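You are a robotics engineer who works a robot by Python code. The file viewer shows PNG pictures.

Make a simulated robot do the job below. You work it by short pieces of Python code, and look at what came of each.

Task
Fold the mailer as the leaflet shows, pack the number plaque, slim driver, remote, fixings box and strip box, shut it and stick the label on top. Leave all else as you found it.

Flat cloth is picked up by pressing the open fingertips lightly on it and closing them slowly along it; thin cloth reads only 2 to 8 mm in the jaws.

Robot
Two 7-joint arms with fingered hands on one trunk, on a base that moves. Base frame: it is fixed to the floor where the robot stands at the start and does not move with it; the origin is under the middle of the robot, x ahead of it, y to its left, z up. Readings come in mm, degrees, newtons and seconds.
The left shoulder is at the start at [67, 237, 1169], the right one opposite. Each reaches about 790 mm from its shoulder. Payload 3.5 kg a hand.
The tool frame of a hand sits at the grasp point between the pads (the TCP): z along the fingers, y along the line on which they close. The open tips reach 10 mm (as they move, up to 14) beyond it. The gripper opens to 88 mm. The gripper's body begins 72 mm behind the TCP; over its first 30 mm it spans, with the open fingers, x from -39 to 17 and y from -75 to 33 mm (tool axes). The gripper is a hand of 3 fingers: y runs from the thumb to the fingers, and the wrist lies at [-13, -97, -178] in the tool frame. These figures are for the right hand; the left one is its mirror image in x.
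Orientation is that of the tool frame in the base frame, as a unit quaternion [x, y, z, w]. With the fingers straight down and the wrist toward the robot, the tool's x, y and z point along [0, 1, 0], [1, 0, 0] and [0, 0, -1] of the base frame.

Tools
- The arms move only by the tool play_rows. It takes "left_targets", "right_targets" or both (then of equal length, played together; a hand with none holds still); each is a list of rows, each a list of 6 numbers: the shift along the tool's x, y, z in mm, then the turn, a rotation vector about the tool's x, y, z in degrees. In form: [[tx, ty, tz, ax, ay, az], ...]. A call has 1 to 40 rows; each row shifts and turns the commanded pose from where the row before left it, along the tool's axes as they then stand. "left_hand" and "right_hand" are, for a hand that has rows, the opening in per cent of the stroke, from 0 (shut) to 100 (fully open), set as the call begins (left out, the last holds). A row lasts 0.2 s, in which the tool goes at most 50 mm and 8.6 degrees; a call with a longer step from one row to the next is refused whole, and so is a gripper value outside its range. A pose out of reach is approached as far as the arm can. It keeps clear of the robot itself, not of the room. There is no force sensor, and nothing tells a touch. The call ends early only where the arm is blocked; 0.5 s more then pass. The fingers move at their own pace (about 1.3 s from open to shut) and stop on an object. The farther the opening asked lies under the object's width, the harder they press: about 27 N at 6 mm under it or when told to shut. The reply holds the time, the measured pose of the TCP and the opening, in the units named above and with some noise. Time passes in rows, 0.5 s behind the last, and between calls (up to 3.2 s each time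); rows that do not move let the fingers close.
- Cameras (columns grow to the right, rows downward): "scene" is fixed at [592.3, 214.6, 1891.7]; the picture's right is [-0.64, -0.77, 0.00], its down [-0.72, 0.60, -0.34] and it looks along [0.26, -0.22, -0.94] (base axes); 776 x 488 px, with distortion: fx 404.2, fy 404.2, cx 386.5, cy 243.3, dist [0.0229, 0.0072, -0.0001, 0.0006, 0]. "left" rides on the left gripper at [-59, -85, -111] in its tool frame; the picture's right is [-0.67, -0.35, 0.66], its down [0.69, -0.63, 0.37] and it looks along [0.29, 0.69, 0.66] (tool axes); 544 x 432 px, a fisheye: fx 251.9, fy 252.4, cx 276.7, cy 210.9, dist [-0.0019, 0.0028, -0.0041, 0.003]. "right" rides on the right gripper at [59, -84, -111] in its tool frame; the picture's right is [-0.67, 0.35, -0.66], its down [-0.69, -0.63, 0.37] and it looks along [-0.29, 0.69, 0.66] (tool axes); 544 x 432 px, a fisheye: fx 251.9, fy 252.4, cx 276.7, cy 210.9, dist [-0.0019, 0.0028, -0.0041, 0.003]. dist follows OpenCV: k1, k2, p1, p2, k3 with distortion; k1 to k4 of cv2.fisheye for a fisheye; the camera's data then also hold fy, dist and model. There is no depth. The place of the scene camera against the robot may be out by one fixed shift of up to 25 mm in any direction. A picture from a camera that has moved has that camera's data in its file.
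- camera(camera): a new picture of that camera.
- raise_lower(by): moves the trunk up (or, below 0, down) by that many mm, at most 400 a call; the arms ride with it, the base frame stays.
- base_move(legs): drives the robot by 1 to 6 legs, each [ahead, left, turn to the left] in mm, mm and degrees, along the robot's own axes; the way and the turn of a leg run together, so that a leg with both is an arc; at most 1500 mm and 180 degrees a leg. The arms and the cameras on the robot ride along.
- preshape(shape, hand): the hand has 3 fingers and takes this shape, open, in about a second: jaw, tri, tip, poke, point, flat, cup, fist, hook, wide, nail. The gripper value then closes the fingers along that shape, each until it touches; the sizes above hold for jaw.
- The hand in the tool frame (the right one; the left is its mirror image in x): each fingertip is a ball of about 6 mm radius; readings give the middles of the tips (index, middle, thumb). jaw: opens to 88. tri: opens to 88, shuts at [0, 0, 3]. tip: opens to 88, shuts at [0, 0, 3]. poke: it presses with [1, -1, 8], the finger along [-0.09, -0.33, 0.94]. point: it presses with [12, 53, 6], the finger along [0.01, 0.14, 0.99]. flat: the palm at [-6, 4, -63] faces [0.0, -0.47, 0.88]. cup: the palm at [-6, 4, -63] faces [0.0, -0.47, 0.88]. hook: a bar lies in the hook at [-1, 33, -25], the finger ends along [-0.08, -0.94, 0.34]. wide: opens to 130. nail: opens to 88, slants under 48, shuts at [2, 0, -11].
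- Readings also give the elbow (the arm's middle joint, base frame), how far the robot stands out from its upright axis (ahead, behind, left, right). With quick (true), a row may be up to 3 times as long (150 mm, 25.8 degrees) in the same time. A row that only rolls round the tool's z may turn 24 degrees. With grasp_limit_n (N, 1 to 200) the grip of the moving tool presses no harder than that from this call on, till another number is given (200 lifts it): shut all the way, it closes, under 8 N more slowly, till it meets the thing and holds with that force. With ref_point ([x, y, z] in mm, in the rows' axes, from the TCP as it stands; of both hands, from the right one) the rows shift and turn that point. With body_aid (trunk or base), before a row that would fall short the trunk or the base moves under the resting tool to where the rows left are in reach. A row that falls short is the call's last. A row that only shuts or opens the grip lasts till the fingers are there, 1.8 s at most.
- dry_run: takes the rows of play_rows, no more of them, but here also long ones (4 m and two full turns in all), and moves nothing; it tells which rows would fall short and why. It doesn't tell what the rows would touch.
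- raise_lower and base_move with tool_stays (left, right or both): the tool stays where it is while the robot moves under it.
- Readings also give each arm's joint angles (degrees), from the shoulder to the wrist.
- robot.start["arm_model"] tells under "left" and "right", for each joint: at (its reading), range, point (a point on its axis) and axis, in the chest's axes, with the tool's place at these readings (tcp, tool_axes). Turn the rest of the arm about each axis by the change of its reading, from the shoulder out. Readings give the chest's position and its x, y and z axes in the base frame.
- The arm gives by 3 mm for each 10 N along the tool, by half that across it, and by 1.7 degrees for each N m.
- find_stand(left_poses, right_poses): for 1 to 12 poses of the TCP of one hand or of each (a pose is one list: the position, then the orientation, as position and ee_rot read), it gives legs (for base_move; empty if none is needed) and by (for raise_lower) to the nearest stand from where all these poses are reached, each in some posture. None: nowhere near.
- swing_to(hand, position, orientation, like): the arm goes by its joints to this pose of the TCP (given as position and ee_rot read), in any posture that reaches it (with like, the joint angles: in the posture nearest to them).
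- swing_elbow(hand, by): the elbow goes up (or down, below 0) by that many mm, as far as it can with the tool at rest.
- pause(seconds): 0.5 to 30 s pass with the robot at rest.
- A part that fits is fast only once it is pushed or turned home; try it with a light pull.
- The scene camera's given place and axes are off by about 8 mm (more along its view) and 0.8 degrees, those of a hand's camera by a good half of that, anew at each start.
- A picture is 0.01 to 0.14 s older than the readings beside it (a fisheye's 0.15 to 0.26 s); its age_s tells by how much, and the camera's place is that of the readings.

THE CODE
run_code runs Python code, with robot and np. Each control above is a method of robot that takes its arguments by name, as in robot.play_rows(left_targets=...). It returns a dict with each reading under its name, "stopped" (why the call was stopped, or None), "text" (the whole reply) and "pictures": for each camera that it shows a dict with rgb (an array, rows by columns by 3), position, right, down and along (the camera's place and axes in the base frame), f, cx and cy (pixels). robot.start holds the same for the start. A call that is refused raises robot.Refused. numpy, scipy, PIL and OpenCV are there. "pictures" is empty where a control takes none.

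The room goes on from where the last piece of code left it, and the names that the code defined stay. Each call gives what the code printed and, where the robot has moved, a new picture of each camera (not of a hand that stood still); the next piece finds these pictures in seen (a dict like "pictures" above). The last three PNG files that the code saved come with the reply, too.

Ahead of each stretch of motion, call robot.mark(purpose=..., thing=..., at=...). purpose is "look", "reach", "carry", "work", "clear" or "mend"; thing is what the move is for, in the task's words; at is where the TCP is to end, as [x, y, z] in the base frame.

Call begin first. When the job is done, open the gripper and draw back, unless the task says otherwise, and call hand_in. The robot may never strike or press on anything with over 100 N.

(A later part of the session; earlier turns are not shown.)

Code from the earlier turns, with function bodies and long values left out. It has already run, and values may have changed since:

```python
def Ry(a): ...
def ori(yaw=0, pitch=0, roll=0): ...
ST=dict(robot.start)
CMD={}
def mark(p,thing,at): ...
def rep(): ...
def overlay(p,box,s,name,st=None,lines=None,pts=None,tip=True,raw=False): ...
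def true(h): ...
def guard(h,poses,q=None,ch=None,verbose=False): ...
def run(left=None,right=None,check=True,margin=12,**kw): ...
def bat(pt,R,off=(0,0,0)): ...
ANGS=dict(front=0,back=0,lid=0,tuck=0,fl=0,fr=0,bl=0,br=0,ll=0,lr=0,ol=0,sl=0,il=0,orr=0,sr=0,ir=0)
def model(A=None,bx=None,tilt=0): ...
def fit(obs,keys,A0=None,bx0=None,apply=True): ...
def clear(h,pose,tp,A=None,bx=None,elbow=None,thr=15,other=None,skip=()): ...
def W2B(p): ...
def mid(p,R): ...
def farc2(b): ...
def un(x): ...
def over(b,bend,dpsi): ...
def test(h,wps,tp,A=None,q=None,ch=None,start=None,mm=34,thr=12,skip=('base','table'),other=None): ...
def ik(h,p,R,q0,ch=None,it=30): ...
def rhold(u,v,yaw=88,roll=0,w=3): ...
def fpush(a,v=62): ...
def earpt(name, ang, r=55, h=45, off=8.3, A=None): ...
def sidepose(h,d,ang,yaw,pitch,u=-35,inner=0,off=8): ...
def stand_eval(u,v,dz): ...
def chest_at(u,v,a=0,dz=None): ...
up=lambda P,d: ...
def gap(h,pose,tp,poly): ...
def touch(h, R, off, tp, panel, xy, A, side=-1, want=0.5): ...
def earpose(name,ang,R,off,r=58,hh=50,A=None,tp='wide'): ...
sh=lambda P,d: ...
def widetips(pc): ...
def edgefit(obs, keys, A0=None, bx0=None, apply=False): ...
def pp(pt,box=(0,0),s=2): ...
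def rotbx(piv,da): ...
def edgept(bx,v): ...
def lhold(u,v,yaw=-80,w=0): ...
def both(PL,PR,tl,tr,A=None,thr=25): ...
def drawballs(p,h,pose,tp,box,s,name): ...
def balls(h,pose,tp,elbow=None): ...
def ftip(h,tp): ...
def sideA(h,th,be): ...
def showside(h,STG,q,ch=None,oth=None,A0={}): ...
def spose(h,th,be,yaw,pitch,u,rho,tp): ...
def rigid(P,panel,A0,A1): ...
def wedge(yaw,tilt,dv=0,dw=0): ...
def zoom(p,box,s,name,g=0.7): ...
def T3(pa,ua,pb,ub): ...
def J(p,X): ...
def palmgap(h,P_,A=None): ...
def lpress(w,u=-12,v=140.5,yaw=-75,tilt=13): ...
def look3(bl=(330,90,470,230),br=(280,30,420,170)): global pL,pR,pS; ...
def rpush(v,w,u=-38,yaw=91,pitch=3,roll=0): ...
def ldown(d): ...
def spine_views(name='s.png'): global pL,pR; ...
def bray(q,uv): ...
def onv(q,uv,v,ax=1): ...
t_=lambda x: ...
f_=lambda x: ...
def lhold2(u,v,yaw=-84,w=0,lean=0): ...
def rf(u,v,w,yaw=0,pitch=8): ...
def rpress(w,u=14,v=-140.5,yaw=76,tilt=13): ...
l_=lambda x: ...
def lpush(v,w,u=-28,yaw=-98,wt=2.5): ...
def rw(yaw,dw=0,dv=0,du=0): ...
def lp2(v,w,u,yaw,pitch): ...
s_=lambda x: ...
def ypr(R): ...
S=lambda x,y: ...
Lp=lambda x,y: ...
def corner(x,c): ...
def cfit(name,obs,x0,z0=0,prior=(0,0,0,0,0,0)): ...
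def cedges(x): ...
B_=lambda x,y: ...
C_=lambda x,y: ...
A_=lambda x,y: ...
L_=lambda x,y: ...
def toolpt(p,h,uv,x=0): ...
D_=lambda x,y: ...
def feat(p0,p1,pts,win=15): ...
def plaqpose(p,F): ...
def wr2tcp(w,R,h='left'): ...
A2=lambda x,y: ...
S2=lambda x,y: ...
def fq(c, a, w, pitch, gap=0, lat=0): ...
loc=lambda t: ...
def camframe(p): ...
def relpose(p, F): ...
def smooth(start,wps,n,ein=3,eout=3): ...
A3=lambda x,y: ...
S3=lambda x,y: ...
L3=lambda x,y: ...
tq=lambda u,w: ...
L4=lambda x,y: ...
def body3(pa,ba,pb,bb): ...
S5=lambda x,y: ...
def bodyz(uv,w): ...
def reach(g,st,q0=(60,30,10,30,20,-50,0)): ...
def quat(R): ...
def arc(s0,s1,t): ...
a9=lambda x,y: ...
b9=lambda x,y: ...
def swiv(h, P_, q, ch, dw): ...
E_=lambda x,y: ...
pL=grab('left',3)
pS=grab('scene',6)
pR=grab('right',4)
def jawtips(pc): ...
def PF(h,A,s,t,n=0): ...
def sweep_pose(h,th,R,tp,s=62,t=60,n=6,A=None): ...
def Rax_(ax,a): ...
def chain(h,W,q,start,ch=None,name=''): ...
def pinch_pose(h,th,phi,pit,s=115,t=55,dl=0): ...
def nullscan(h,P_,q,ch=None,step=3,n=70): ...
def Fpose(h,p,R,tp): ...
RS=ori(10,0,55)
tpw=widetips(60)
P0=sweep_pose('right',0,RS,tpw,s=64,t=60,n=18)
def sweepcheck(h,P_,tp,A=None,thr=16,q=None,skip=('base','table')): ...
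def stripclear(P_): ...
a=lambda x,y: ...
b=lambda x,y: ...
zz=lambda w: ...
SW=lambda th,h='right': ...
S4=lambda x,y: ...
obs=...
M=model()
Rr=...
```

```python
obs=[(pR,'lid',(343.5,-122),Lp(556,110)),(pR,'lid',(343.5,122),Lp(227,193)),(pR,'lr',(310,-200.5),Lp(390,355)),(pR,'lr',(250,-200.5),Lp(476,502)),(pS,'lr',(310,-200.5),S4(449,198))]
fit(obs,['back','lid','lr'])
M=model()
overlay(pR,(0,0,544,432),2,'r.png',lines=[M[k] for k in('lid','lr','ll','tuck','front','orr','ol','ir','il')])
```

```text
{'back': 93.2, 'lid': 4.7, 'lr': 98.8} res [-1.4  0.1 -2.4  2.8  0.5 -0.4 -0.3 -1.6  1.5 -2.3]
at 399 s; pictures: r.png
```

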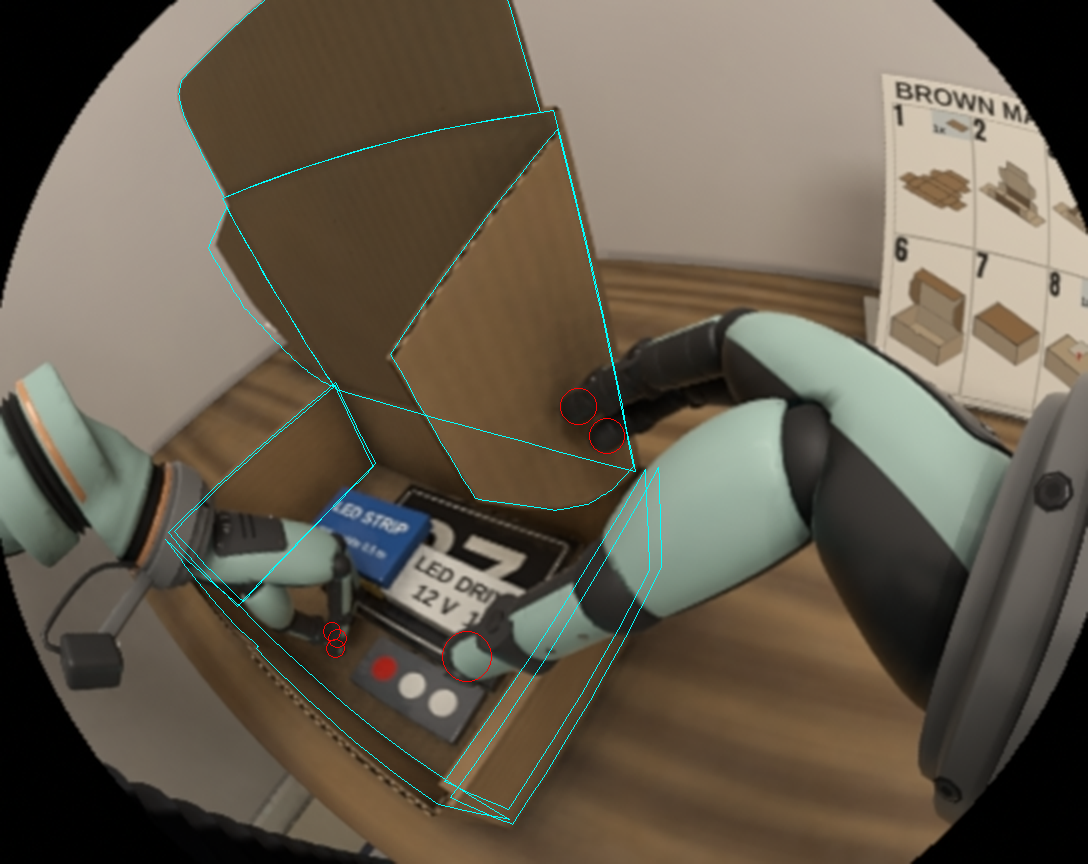

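```python
A_now=dict(ANGS)
A0={'back':87,'lid':3,'lr':53,'ll':-2,'tuck':0}
tpl=jawtips(89)
for yaw,roll in((-10,-55),(0,-45),(10,-45),(15,-55),(15,-40),(5,-35)):
    R=ori(yaw,0,roll);P0l=sweep_pose('left',0,R,tpl,s=66,t=60,n=18,A=A0)
    W=[bat([-54,24,60],ori(-22,-9)),bat([-45,45,130],ori(-15,-3,-5)),Fpose('left',[30,140,165],ori(yaw/2-5,0,roll*.55),tpl),Fpose('left',[68,229,181],ori(yaw,0,roll*.9),tpl),Fpose('left',[113,227,178],R,tpl),P0l]
    q,c=chain('left',W,ST['left_joint angles'],CMD['left'],name='%d %d'%(yaw,roll))
    q,c=chain('left',[sweep_pose('left',t,R,tpl,s=67,t=60,A=A0) for t in(30,60,92)],q,c,name='   sweep')
    print('      ',clear('left',sweep_pose('left',0,R,tpl,s=67,t=60,A=A0),tpl,A0,thr=3))
tp45=widetips(45)
for yaw in(75,90):
    PR=bat([-58,46,13],ori(yaw));print(yaw,clear('right',PR,tp45,A0,thr=22,skip=('base','table')))
    q,c=chain('right',[Fpose('right',[22,-152,160],RS,tpw),Fpose('right',[0,-178,163],ori(14,0,50),tpw),bat([-70,-150,160],ori(30,0,35)),bat([-62,-20,140],ori(60,0,10)),bat([-58,46,95],ori(yaw)),PR],ST['right_joint angles'],CMD['right'],name='pin')
    q,c=chain('right',[bat([-55,40,120],ori(yaw)),bat([10,10,215],Ry(-60)@ori(90)),bat([84,0,245],Ry(-100)@ori(90))],q,c,name='B')
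```

```text
-10 -55    n13 q [ 17.  33.  -9.  87. 106. -68.  24.] el [-339.  338.  239.] blk 656 wall -14 lim 20 minq6 68 e 0.000
   sweep   n 4 q [  4.  32. -12. 108.  93. -63.  35.] el [-407.  338.  219.] blk 747 wall 15 lim 35 minq6 62 e 0.000
       {'index/ll': -2, 'middle/ll': 0}
0 -45      n13 q [ 13.  31.  -9. 100.  79. -66.  43.] el [-359.  329.  225.] blk 656 wall -4 lim 18 minq6 65 e 0.000
   sweep   n 4 q [  1.  27. -12. 119.  66. -67.  54.] el [-424.  314.  204.] blk 722 wall 30 lim 24 minq6 65 e 0.000
       {'index/ll': -1, 'middle/ll': -1}
10 -45     n13 q [ 10.  26.  -8. 106.  63. -65.  56.] el [-377.  309.  210.] blk 656 wall 14 lim 17 minq6 64 e 0.000
   sweep   n 4 q [ -2.  20. -13. 123.  51. -69.  64.] el [-444.  281.  190.] blk 689 wall 53 lim 20 minq6 65 e 0.000
       {'index/ll': -4, 'middle/ll': -2}
15 -55     n14 q [  6.  24.  -7. 105.  64. -54.  55.] el [-397.  299.  201.] blk 656 wall 24 lim 17 minq6 54 e 0.000
   sweep   n 4 q [ -7.  16. -11. 122.  51. -57.  60.] el [-471.  262.  185.] blk 670 wall 65 lim 22 minq6 54 e 0.000
       {'index/ll': -4, 'middle/ll': -2}
15 -40     n13 q [ 10.  24. -10. 110.  52. -70.  66.] el [-375.  296.  204.] blk 656 wall 28 lim 16 minq6 70 e 0.000
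   sweep   n 4 q [ -1.  17. -16. 126.  41. -76.  73.] el [-442.  265.  185.] blk 672 wall 67 lim 17 minq6 71 e 0.000
       {'index/ll': -8, 'middle/ll': -2}
5 -35      n13 q [ 14.  28. -10. 107.  63. -74.  57.] el [-357.  316.  219.] blk 656 wall 8 lim 17 minq6 73 e 0.000
   sweep   n 4 q [  3.  23. -16. 124.  52. -79.  67.] el [-417.  295.  196.] blk 703 wall 44 lim 19 minq6 74 e 0.000
       {'index/ll': -8, 'middle/ll': -2}
75 {'palm/front': 19, 'index/front': 20, 'thumb/front': 11, 'thumbbase/front': 12}
pin        n15 q [ 31.  18. -59.  89.  57. -60.   4.] el [-282. -352.  226.] blk 37 wall 716 lim 20 minq6 47 e 0.000
B          n17 q [ 30.  29. -60. 105. -54. -38.  13.] el [-288. -409.  241.] blk 93 wall 724 lim 19 minq6 38 e 0.000
90 {'palm/front': 17, 'index/front': 14, 'thumb/front': 20, 'thumbbase/front': 17, 'middle/fl': 20, 'middle/il': 20}
pin        n17 q [ 34.  17. -58.  84.  73. -63. -17.] el [-266. -345.  235.] blk 37 wall 710 lim 20 minq6 47 e 0.000
B          n17 q [ 25.  26. -54. 105. -56. -31.   5.] el [-310. -397.  223.] blk 73 wall 720 lim 19 minq6 31 e 0.001
at 399 s; pictures: none, as the robot has not moved
```

```python
RSL=ori(10,0,-46)
P0l=sweep_pose('left',0,RSL,tpl,s=61,t=57,n=20,A=A0)
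PINR=bat([-57,46,13],ori(80))
# call 1: right lets the flap spring back, left lifts
R1=smooth(CMD['right'],[Fpose('right',[28,-150,159],RS,tpw),Fpose('right',[12,-172,161],ori(12,0,52),tpw),Fpose('right',[-16,-184,166],ori(18,0,45),tpw),bat([-85,-165,172],ori(28,0,35))],9,ein=2,eout=0)
L1=[CMD['left']]*3+smooth(CMD['left'],[bat([-55,22,45],ori(-22,-9)),bat([-48,32,100],ori(-17,-5,-2)),bat([-40,62,140],ori(-10,0,-10))],6,ein=1,eout=0)
L2=smooth(L1[-1],[Fpose('left',[20,135,150],ori(0,0,-28),tpl),Fpose('left',[55,200,136],ori(8,0,-43),tpl),Fpose('left',[80,209,130],RSL,tpl),Fpose('left',[114,205,132],RSL,tpl),P0l],13,ein=0,eout=3)
R2=smooth(R1[-1],[bat([-80,-90,160],ori(48,0,20)),bat([-62,10,135],ori(72,0,5)),bat([-57,44,95],ori(80)),sh(PINR,[0,0,25])],13,ein=0,eout=2)
q=sweepcheck('right',R1,tpw,A0,thr=12);sweepcheck('right',R2,widetips(50),A0,q=q,thr=14);guard('right',R1+R2)
q=sweepcheck('left',L1,'shut',A0,thr=12);sweepcheck('left',L2,tpl,A0,q=q,thr=16);guard('left',L1+L2)
both(L1+L2,R1+R2,tpl,tpw)
```

```text
max step 19 mm 4.6 deg
max step 28 mm 6.4 deg
max step 24 mm 5.4 deg
max step 29 mm 6.7 deg
   right 0 [  -8. -142.  160.] {'index/lr': -7, 'middle/lr': -7}
   right 1 [ -13. -153.  161.] {'index/lr': -7, 'middle/lr': -6}
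   right 2 [ -22. -169.  163.] {'index/lr': -4, 'middle/lr': -1}
   right 3 [ -33. -183.  164.] {'index/lr': 10}
right clear {'block': 25, 'wall': 479, 'table': 170, 'lim': 15} e 0.001 end q [ 33.  19. -57.  92.  64. -65.   0.] elbow [-272. -355.  233.] wrist [-129. -106.  216.]
   left 0 [-56.  21.   3.] {'thumb/front': 9}
   left 1 [-56.  21.   3.] {'thumb/front': 9}
   left 2 [-56.  21.   3.] {'thumb/front': 9}
   left 3 [-56.  21.  17.] {'thumb/front': 10}
   left 8 [ 51. 201. 133.] {'index/ll': 11}
   left 10 [ 70. 188. 141.] {'index/ll': 15}
   left 11 [ 69. 177. 149.] {'index/ll': 7, 'middle/ll': 13}
   left 12 [ 68. 171. 153.] {'index/ll': 2, 'middle/ll': 12}
left clear {'block': 654, 'wall': 18, 'table': 165, 'lim': 16} e 0.001 end q [ 11.  29. -12. 105.  63. -59.  57.] elbow [-374.  322.  217.] wrist [-105.  234.  268.]
hands (93, 19, 'thumb', 'middle')
at 399 s; pictures: none, as the robot has not moved
```

```python
P0l=sweep_pose('left',0,RSL,tpl,s=59,t=57,n=26,A=A0)
L2=smooth(L1[-1],[Fpose('left',[20,135,150],ori(0,0,-28),tpl),Fpose('left',[55,203,134],ori(8,0,-43),tpl),Fpose('left',[82,212,127],RSL,tpl),Fpose('left',[119,207,129],RSL,tpl),P0l],13,ein=0,eout=3)
mark('clear','mailer lid flap',R1[-1][0])
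run(left=L1,right=R1,quiet=True)
ok=guard('left',L2)[0]
mark('reach','mailer lid flap',L2[-1][0])
if ok>8:
    run(left=L2[:6],right=R2[:6],lh=89,rh=45,check=False,quiet=True)
    ok=guard('left',L2[6:])[0]
    if ok>0: run(left=L2[6:],right=R2[6:],check=False,quiet=True)
rep();look3()
```

```text
max step 26 mm 5.6 deg
left clear {'block': 654, 'wall': 94, 'table': 165, 'lim': 19} e 0.000 end q [  14.   21.  -36.  125.   42. -101.   72.] elbow [-359.  270.  199.] wrist [-189.   69.  313.]
right clear {'block': 25, 'wall': 734, 'table': 246, 'lim': 16} e 0.000 end q [  2.  55. -21. 128.  86. -60.  39.] elbow [-420. -540.  296.] wrist [-195. -362.  310.]
dry 9 rows ok
left clear {'block': 696, 'wall': 18, 'table': 186, 'lim': 16} e 0.001 end q [ 11.  29. -12. 104.  63. -59.  57.] elbow [-369.  320.  216.] wrist [-99. 234. 266.]
left clear {'block': 727, 'wall': 21, 'table': 195, 'lim': 30} e 0.001 end q [ 11.  28. -11. 105.  63. -60.  56.] elbow [-369.  317.  214.] wrist [-99. 234. 266.]
t 406.3 stopped None base [-466.2  -56.6    0.1] chest z 1255.0
left [ 16.7 112.6 148.2]  err [ 1.3  1.1 -3.2] rot [ 0.3  0.8 -0. ] w 78.7 jaw elbow [-368.  318.  216.] q [ 11.  29. -11. 105.  63. -61.  58.]
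    tips [[-5.6, 44.9, 4.3], [8.9, 44.0, 2.9], [0.0, -46.8, 2.4]] -> [[62.2, 111.8, 148.6], [59.6, 122.7, 139.2], [-29.4, 104.5, 147.1]]
right [-120.2   -8.9   38.1]  err [ 0.5 -0.   0.1] rot [-0.1  0.   0.3] w 59.8 wide elbow [-269. -357.  230.] q [ 32.  19. -58.  94.  63. -66.   1.]
    tips [[5.2, 35.5, 3.0], [-10.0, 34.2, 3.2], [0.0, -36.3, 3.5]] -> [[-118.0, 26.9, 35.0], [-103.3, 22.5, 34.8], [-127.6, -44.4, 34.6]]
left [[121.1, 173.5, 148.6], [118.1, 184.3, 139.2], [29.8, 162.8, 147.1]]
right [[-55.6, 81.9, 35.0], [-40.9, 78.0, 34.8], [-62.6, 10.2, 34.6]]
at 406 s; pictures: scene, right, left, s.png, l.png, r.png
```

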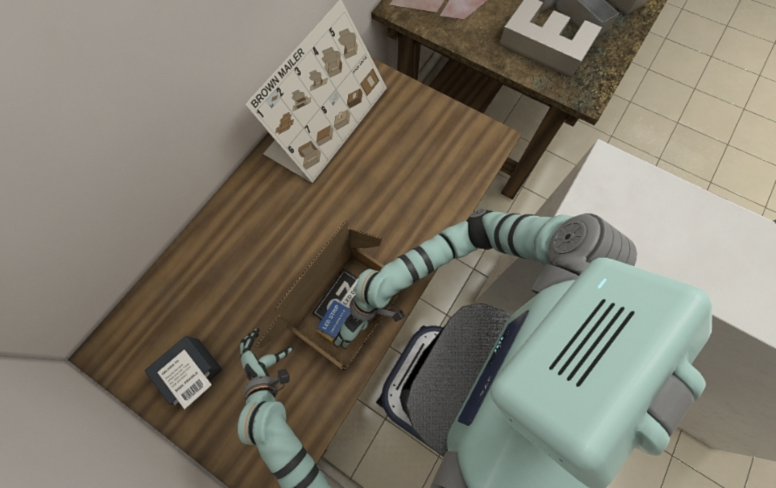

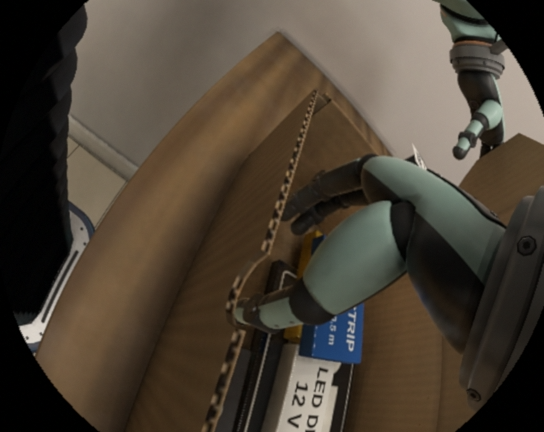

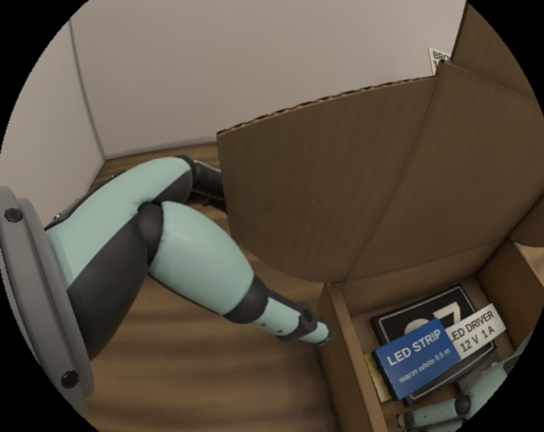

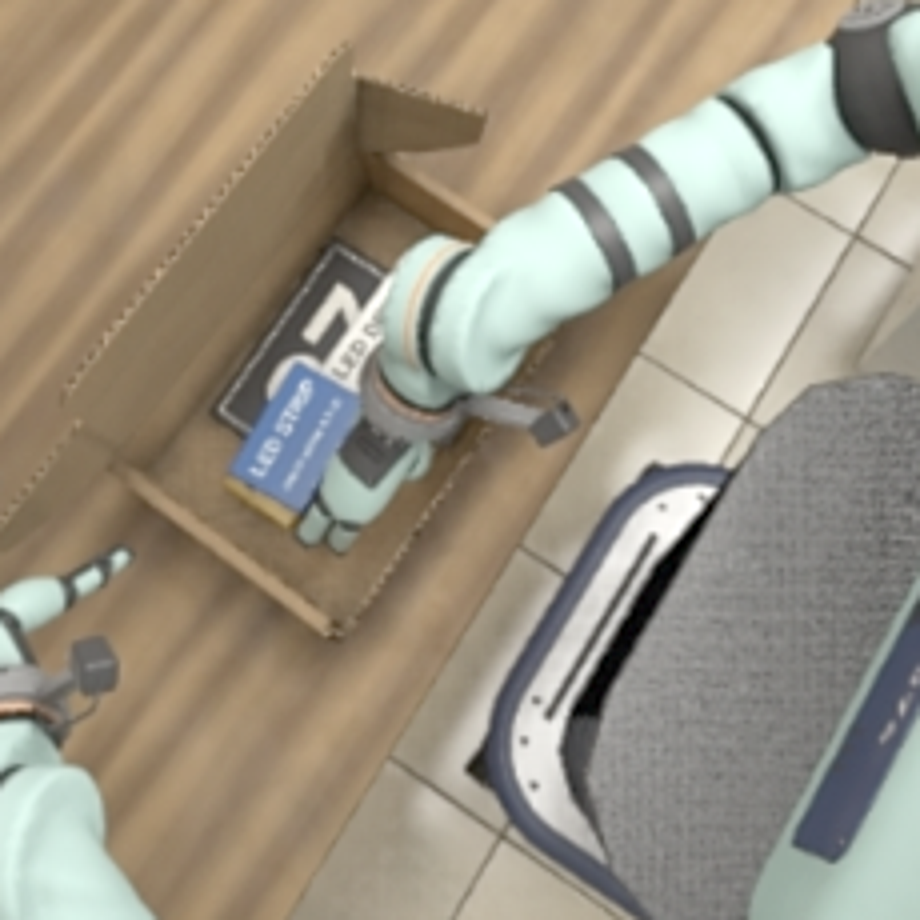

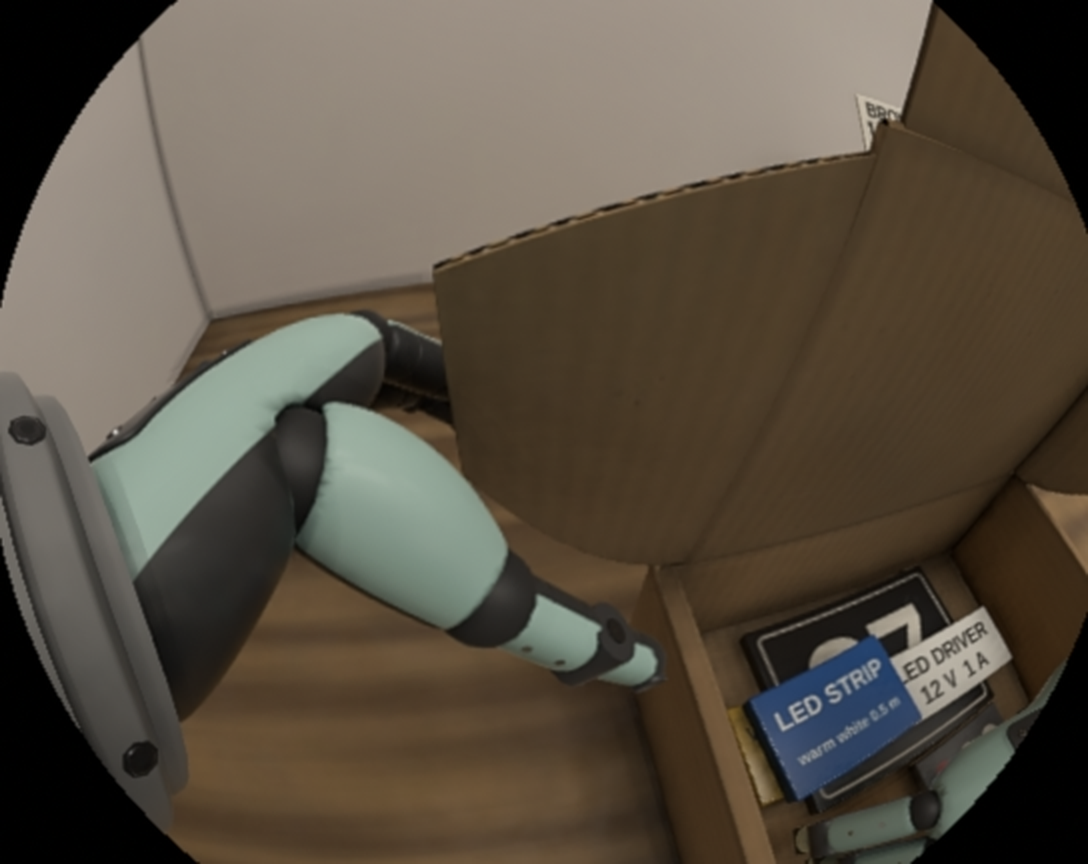

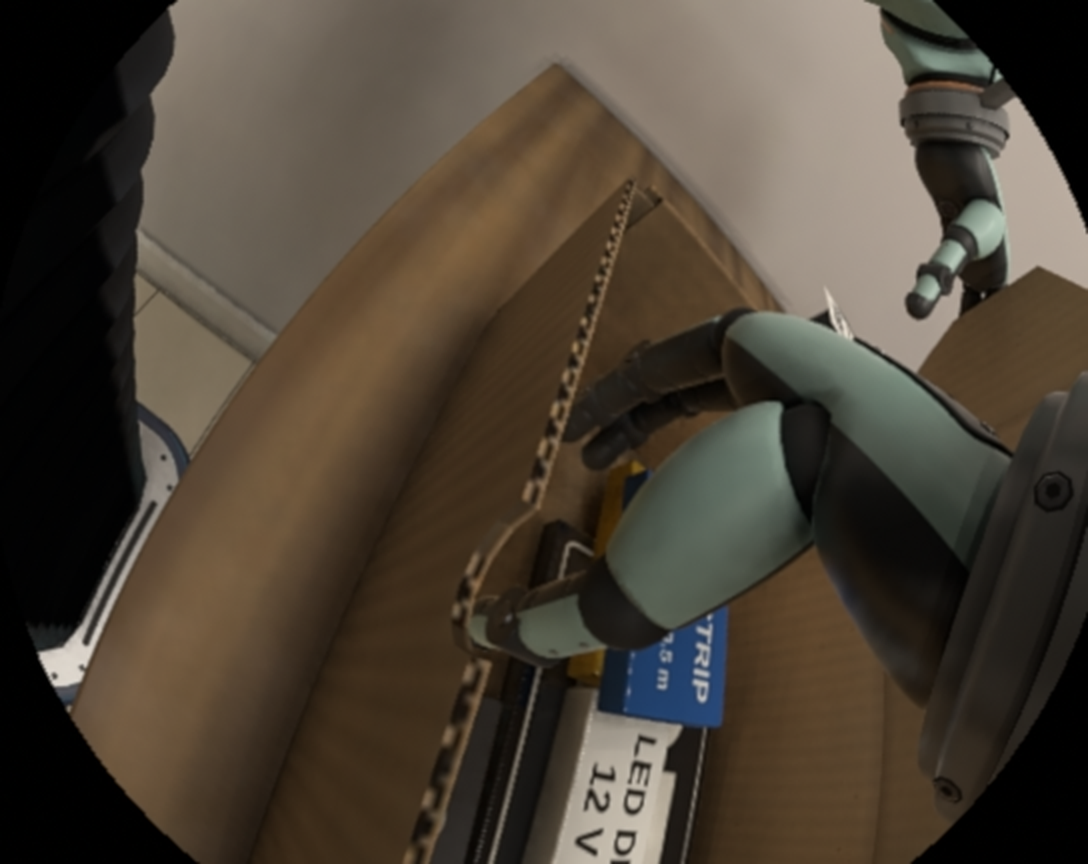

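```python
obs=[(pL,'lid',(343.5,122),Lp(883,124)),(pL,'ll',(310,200.5),Lp(435,271)),(pL,'ll',(250,200.5),Lp(464,474)),(pL,'lid',(174.5,122),Lp(690,562)),(pL,'lid',(174.5,-122),Lp(1015,476)),(pS,'lr',(310,-200.5),S4(486,117)),(pS,'lr',(337,-122),S4(357,78)),(pR,'ll',(250,200.5),Lp(1038,266))]
fit(obs,['back','lid','lr','ll'])
M=model()
overlay(pL,(0,0,544,432),2,'l.png',lines=[M[k] for k in('lid','lr','ll','tuck','front','orr','ol','ir','il')])
overlay(pS,(240,190,470,420),4,'s.png',lines=[M[k] for k in('lid','lr','ll','tuck','front','orr','ol')])
print(W2B(true('right')[0]),W2B(true('left')[0]),W2B(CMD['left'][0]))
```

```text
{'back': 91.6, 'lid': 5.6, 'lr': 64.6, 'll': -3.7} res [  0.7  -0.5  -6.8  -0.7  -4.6   0.7  -6.4   2.8  -4.4  -1.8   0.    0.   -0.7   0.1 -41.6  26.1]
[-58.06348456  47.11467214  37.39304555] [ 74.65521289 172.87999765 148.63685917] [ 74.33841129 171.42511685 151.3790407 ]
at 406 s; pictures: l.png, s.png
```

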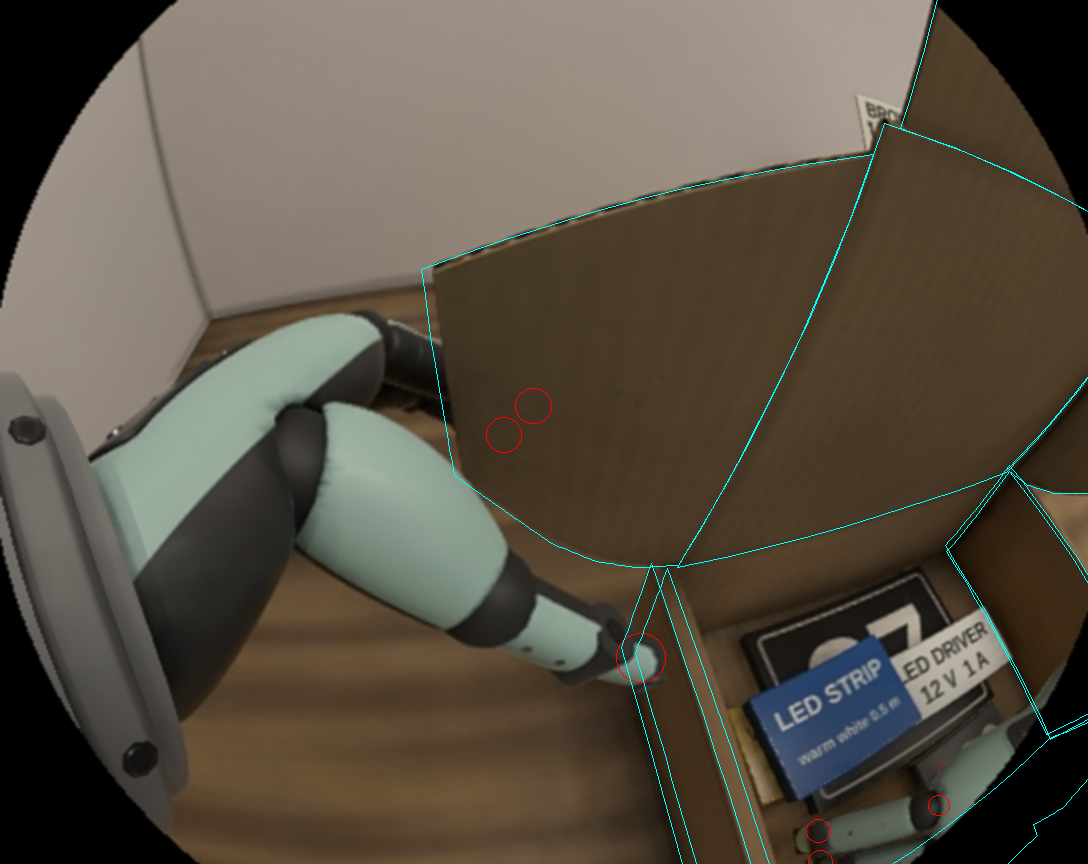

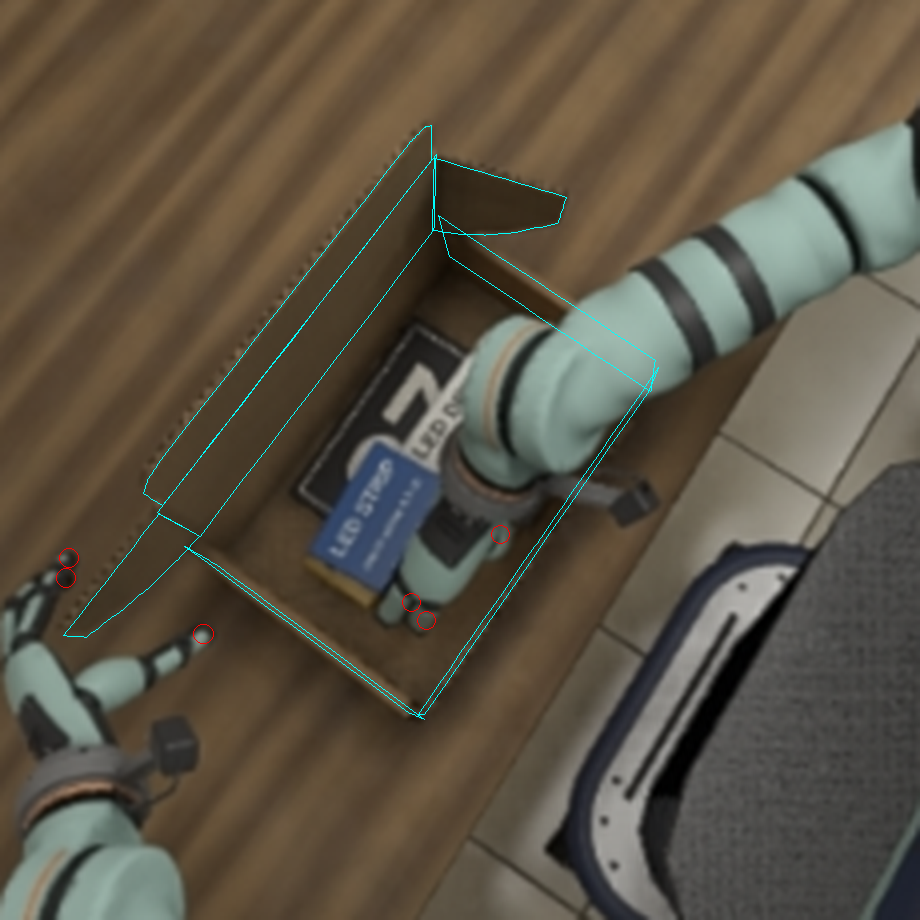

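```python
ANGS.update(back=91,lid=6,ll=-2)
Rp=[sh(PINR,[0,0,12]),sh(PINR,[0,0,1]),sh(PINR,[0,0,-5]),sh(PINR,[0,0,-10])]
Lq=smooth(CMD['left'],[Fpose('left',[102,177,131],RSL,tpl)],4,ein=1,eout=0)
Ls=smooth(Lq[-1],[Fpose('left',[82,177,128],RSL,tpl),Fpose('left',[60,173,126],RSL,tpl),Fpose('left',[42,161,124],RSL,tpl)],6,ein=0,eout=1)
print(clear('left',Lq[-1],tpl,thr=10),clear('left',Fpose('left',[29,132,123],RSL,tpl),tpl,{'ll':92},thr=25,other=balls('right',Rp[-1],tp45)))
guard('left',Lq+Ls)
mark('work','mailer lid flap',Ls[-1][0])
run(left=Lq+Ls,right=Rp,check=False)
print('pin',W2B(true('right')[0]).round(1))
look3()
```

```text
max step 7 mm 0.0 deg
max step 12 mm 0.0 deg
{'index/ll': 4} {'index/ll': 0, 'middle/ll': 10, 'middle/ol': 21, 'middle/il': 22}
left clear {'block': 720, 'wall': 45, 'table': 196, 'lim': 27} e 0.001 end q [ -3.  26. -13. 116.  56. -57.  57.] elbow [-445.  312.  200.] wrist [-176.  219.  241.]
t 408.7 stopped None base [-466.2  -56.6    0.1] chest z 1254.4
left [-63.1  99.3 126.7]  err [-1.3  2.9 -0.3] rot [0.3 0.8 0.3] w 77.9 jaw elbow [-444.  314.  202.] q [ -3.  26. -12. 117.  56. -59.  58.]
    tips [[-4.8, 45.8, 2.7], [8.9, 44.0, 2.9], [0.0, -46.8, 2.4]] -> [[-17.0, 100.5, 127.6], [-20.3, 109.6, 117.7], [-109.3, 91.0, 125.6]]
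right [-121.1   -6.8   13.9]  err [-0.4  2.1 10.9] rot [ 0.3 -0.3  0.2] w 59.5 wide elbow [-278. -352.  225.] q [ 31.  18. -58.  89.  62. -61.  -4.]
    tips [[5.3, 37.2, 3.4], [-10.2, 34.1, 3.2], [0.2, -37.6, 3.3]] -> [[-118.5, 30.7, 10.7], [-104.0, 24.5, 10.9], [-129.0, -43.5, 10.3]]
pin [-57.7  48.6  12.5]
left [[42.4, 159.2, 127.6], [38.8, 168.2, 117.7], [-49.4, 146.2, 125.6]]
right [[-56.3, 85.6, 10.7], [-41.6, 79.9, 10.9], [-64.0, 11.0, 10.3]]
at 409 s; pictures: scene, right, left, s.png, l.png, r.png
```

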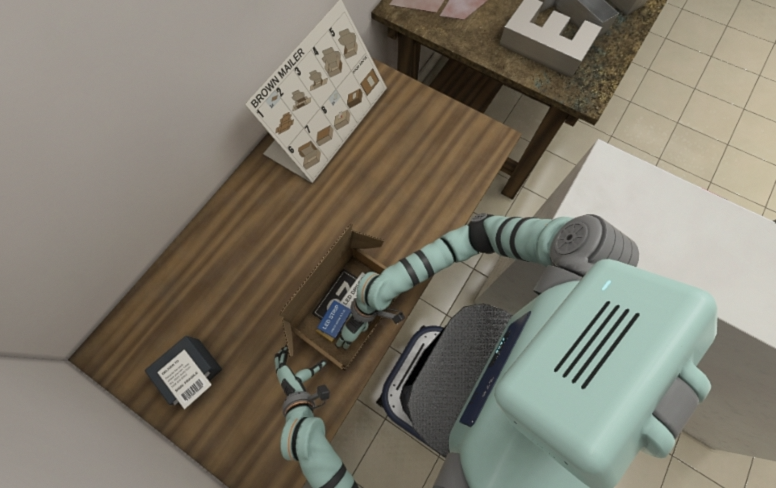

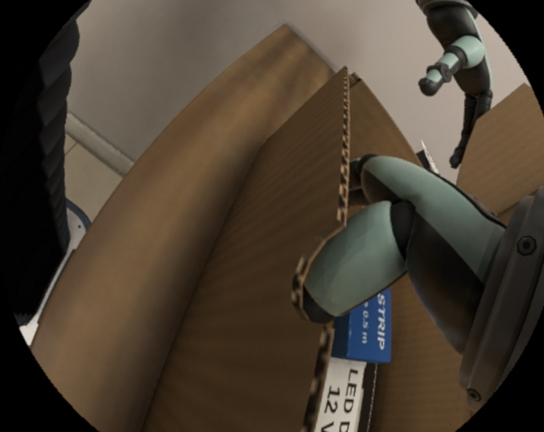

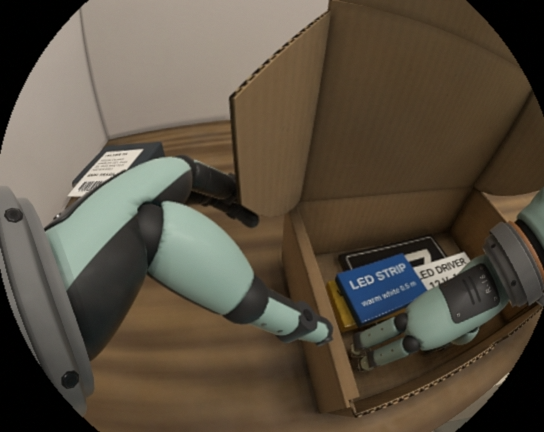

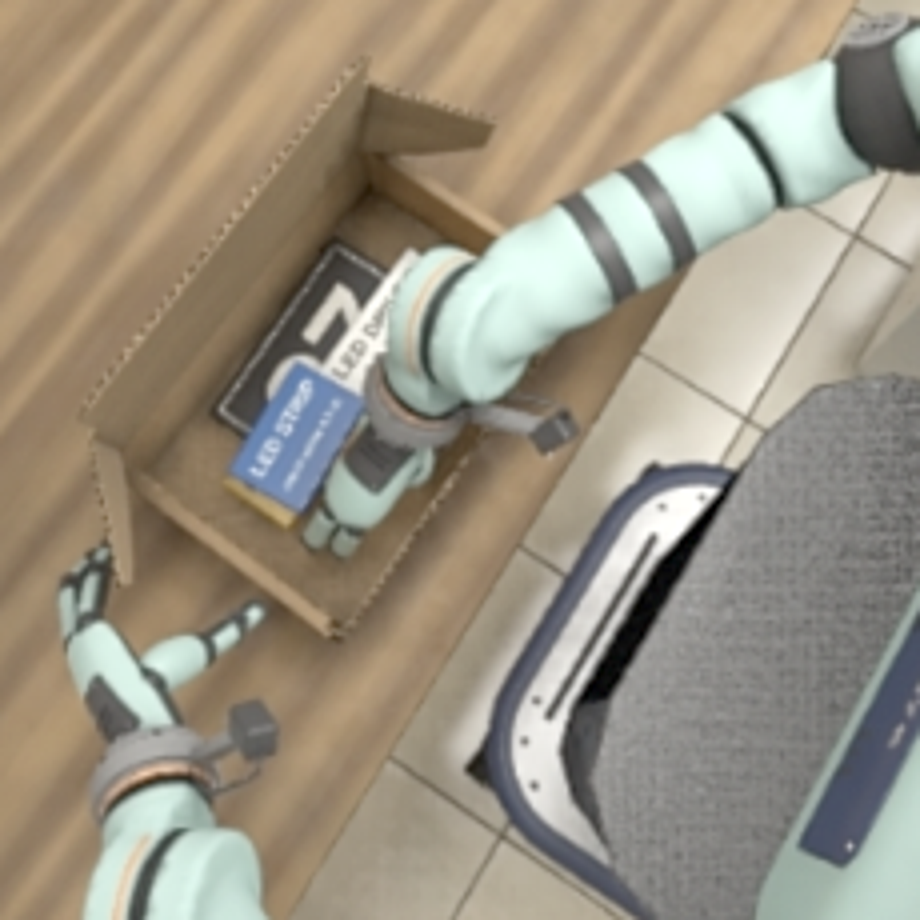

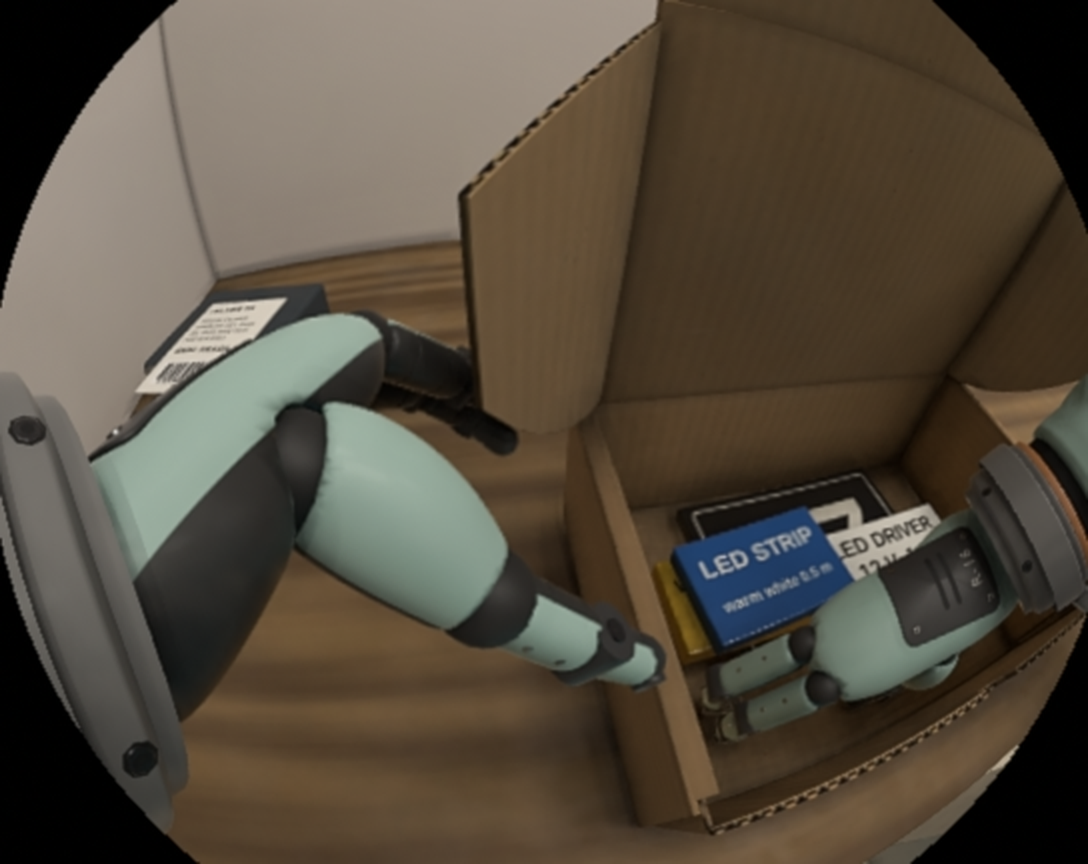

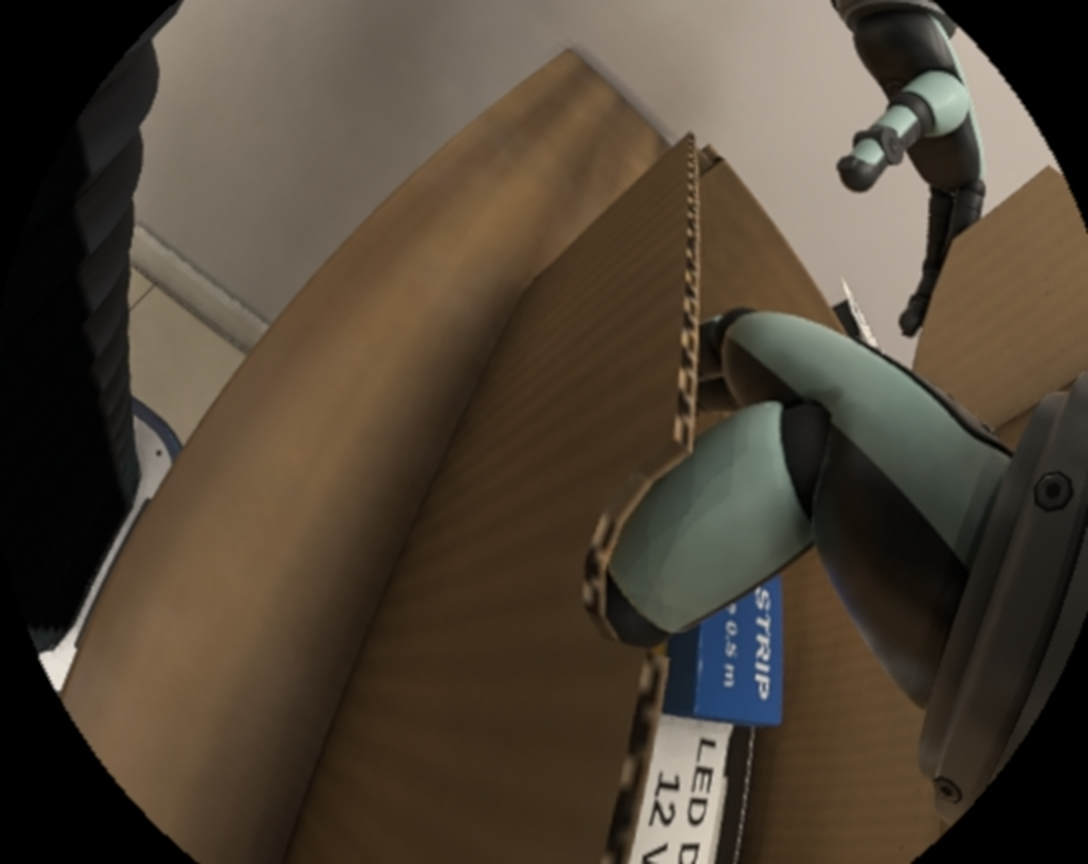

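```python
Ls=smooth(CMD['left'],[Fpose('left',[35,148,125],RSL,tpl),Fpose('left',[31,129,126],RSL,tpl)],5,ein=1,eout=1)
mark('work','mailer lid flap',Ls[-1][0])
run(left=Ls,check=False)
look3()
```

```text
max step 9 mm 0.0 deg
t 410.2 stopped None base [-466.2  -56.7    0.1] chest z 1255.0
left [-77.1  66.5 129. ]  err [-3.   1.6 -0. ] rot [0.3 0.7 0.2] w 77.9 jaw elbow [-453.  286.  188.] q [ -4.  21. -14. 120.  50. -62.  60.]
    tips [[-5.4, 42.9, 4.2], [8.9, 44.0, 2.9], [0.0, -46.8, 2.4]] -> [[-33.7, 65.8, 129.4], [-34.2, 76.7, 120.1], [-123.2, 58.3, 127.9]]
right [-121.    -8.5   13.2]  err [-0.3  0.3 10.2] rot [ 0.5 -0.5  0.2] w 57.9 wide elbow [-275. -352.  227.] q [ 31.  18. -58.  89.  62. -61.  -4.]
    tips [[4.9, 35.1, 2.3], [-9.3, 34.7, 2.7], [0.2, -35.6, 2.8]] -> [[-118.5, 26.9, 11.2], [-104.7, 23.5, 10.9], [-128.5, -43.3, 10.0]]
left [[27.1, 123.9, 129.4], [26.1, 134.8, 120.1], [-62.1, 113.0, 127.9]]
right [[-56.2, 81.8, 11.2], [-42.2, 79.0, 10.9], [-63.5, 11.3, 10.0]]
at 410 s; pictures: scene, left, s.png, l.png, r.png
```

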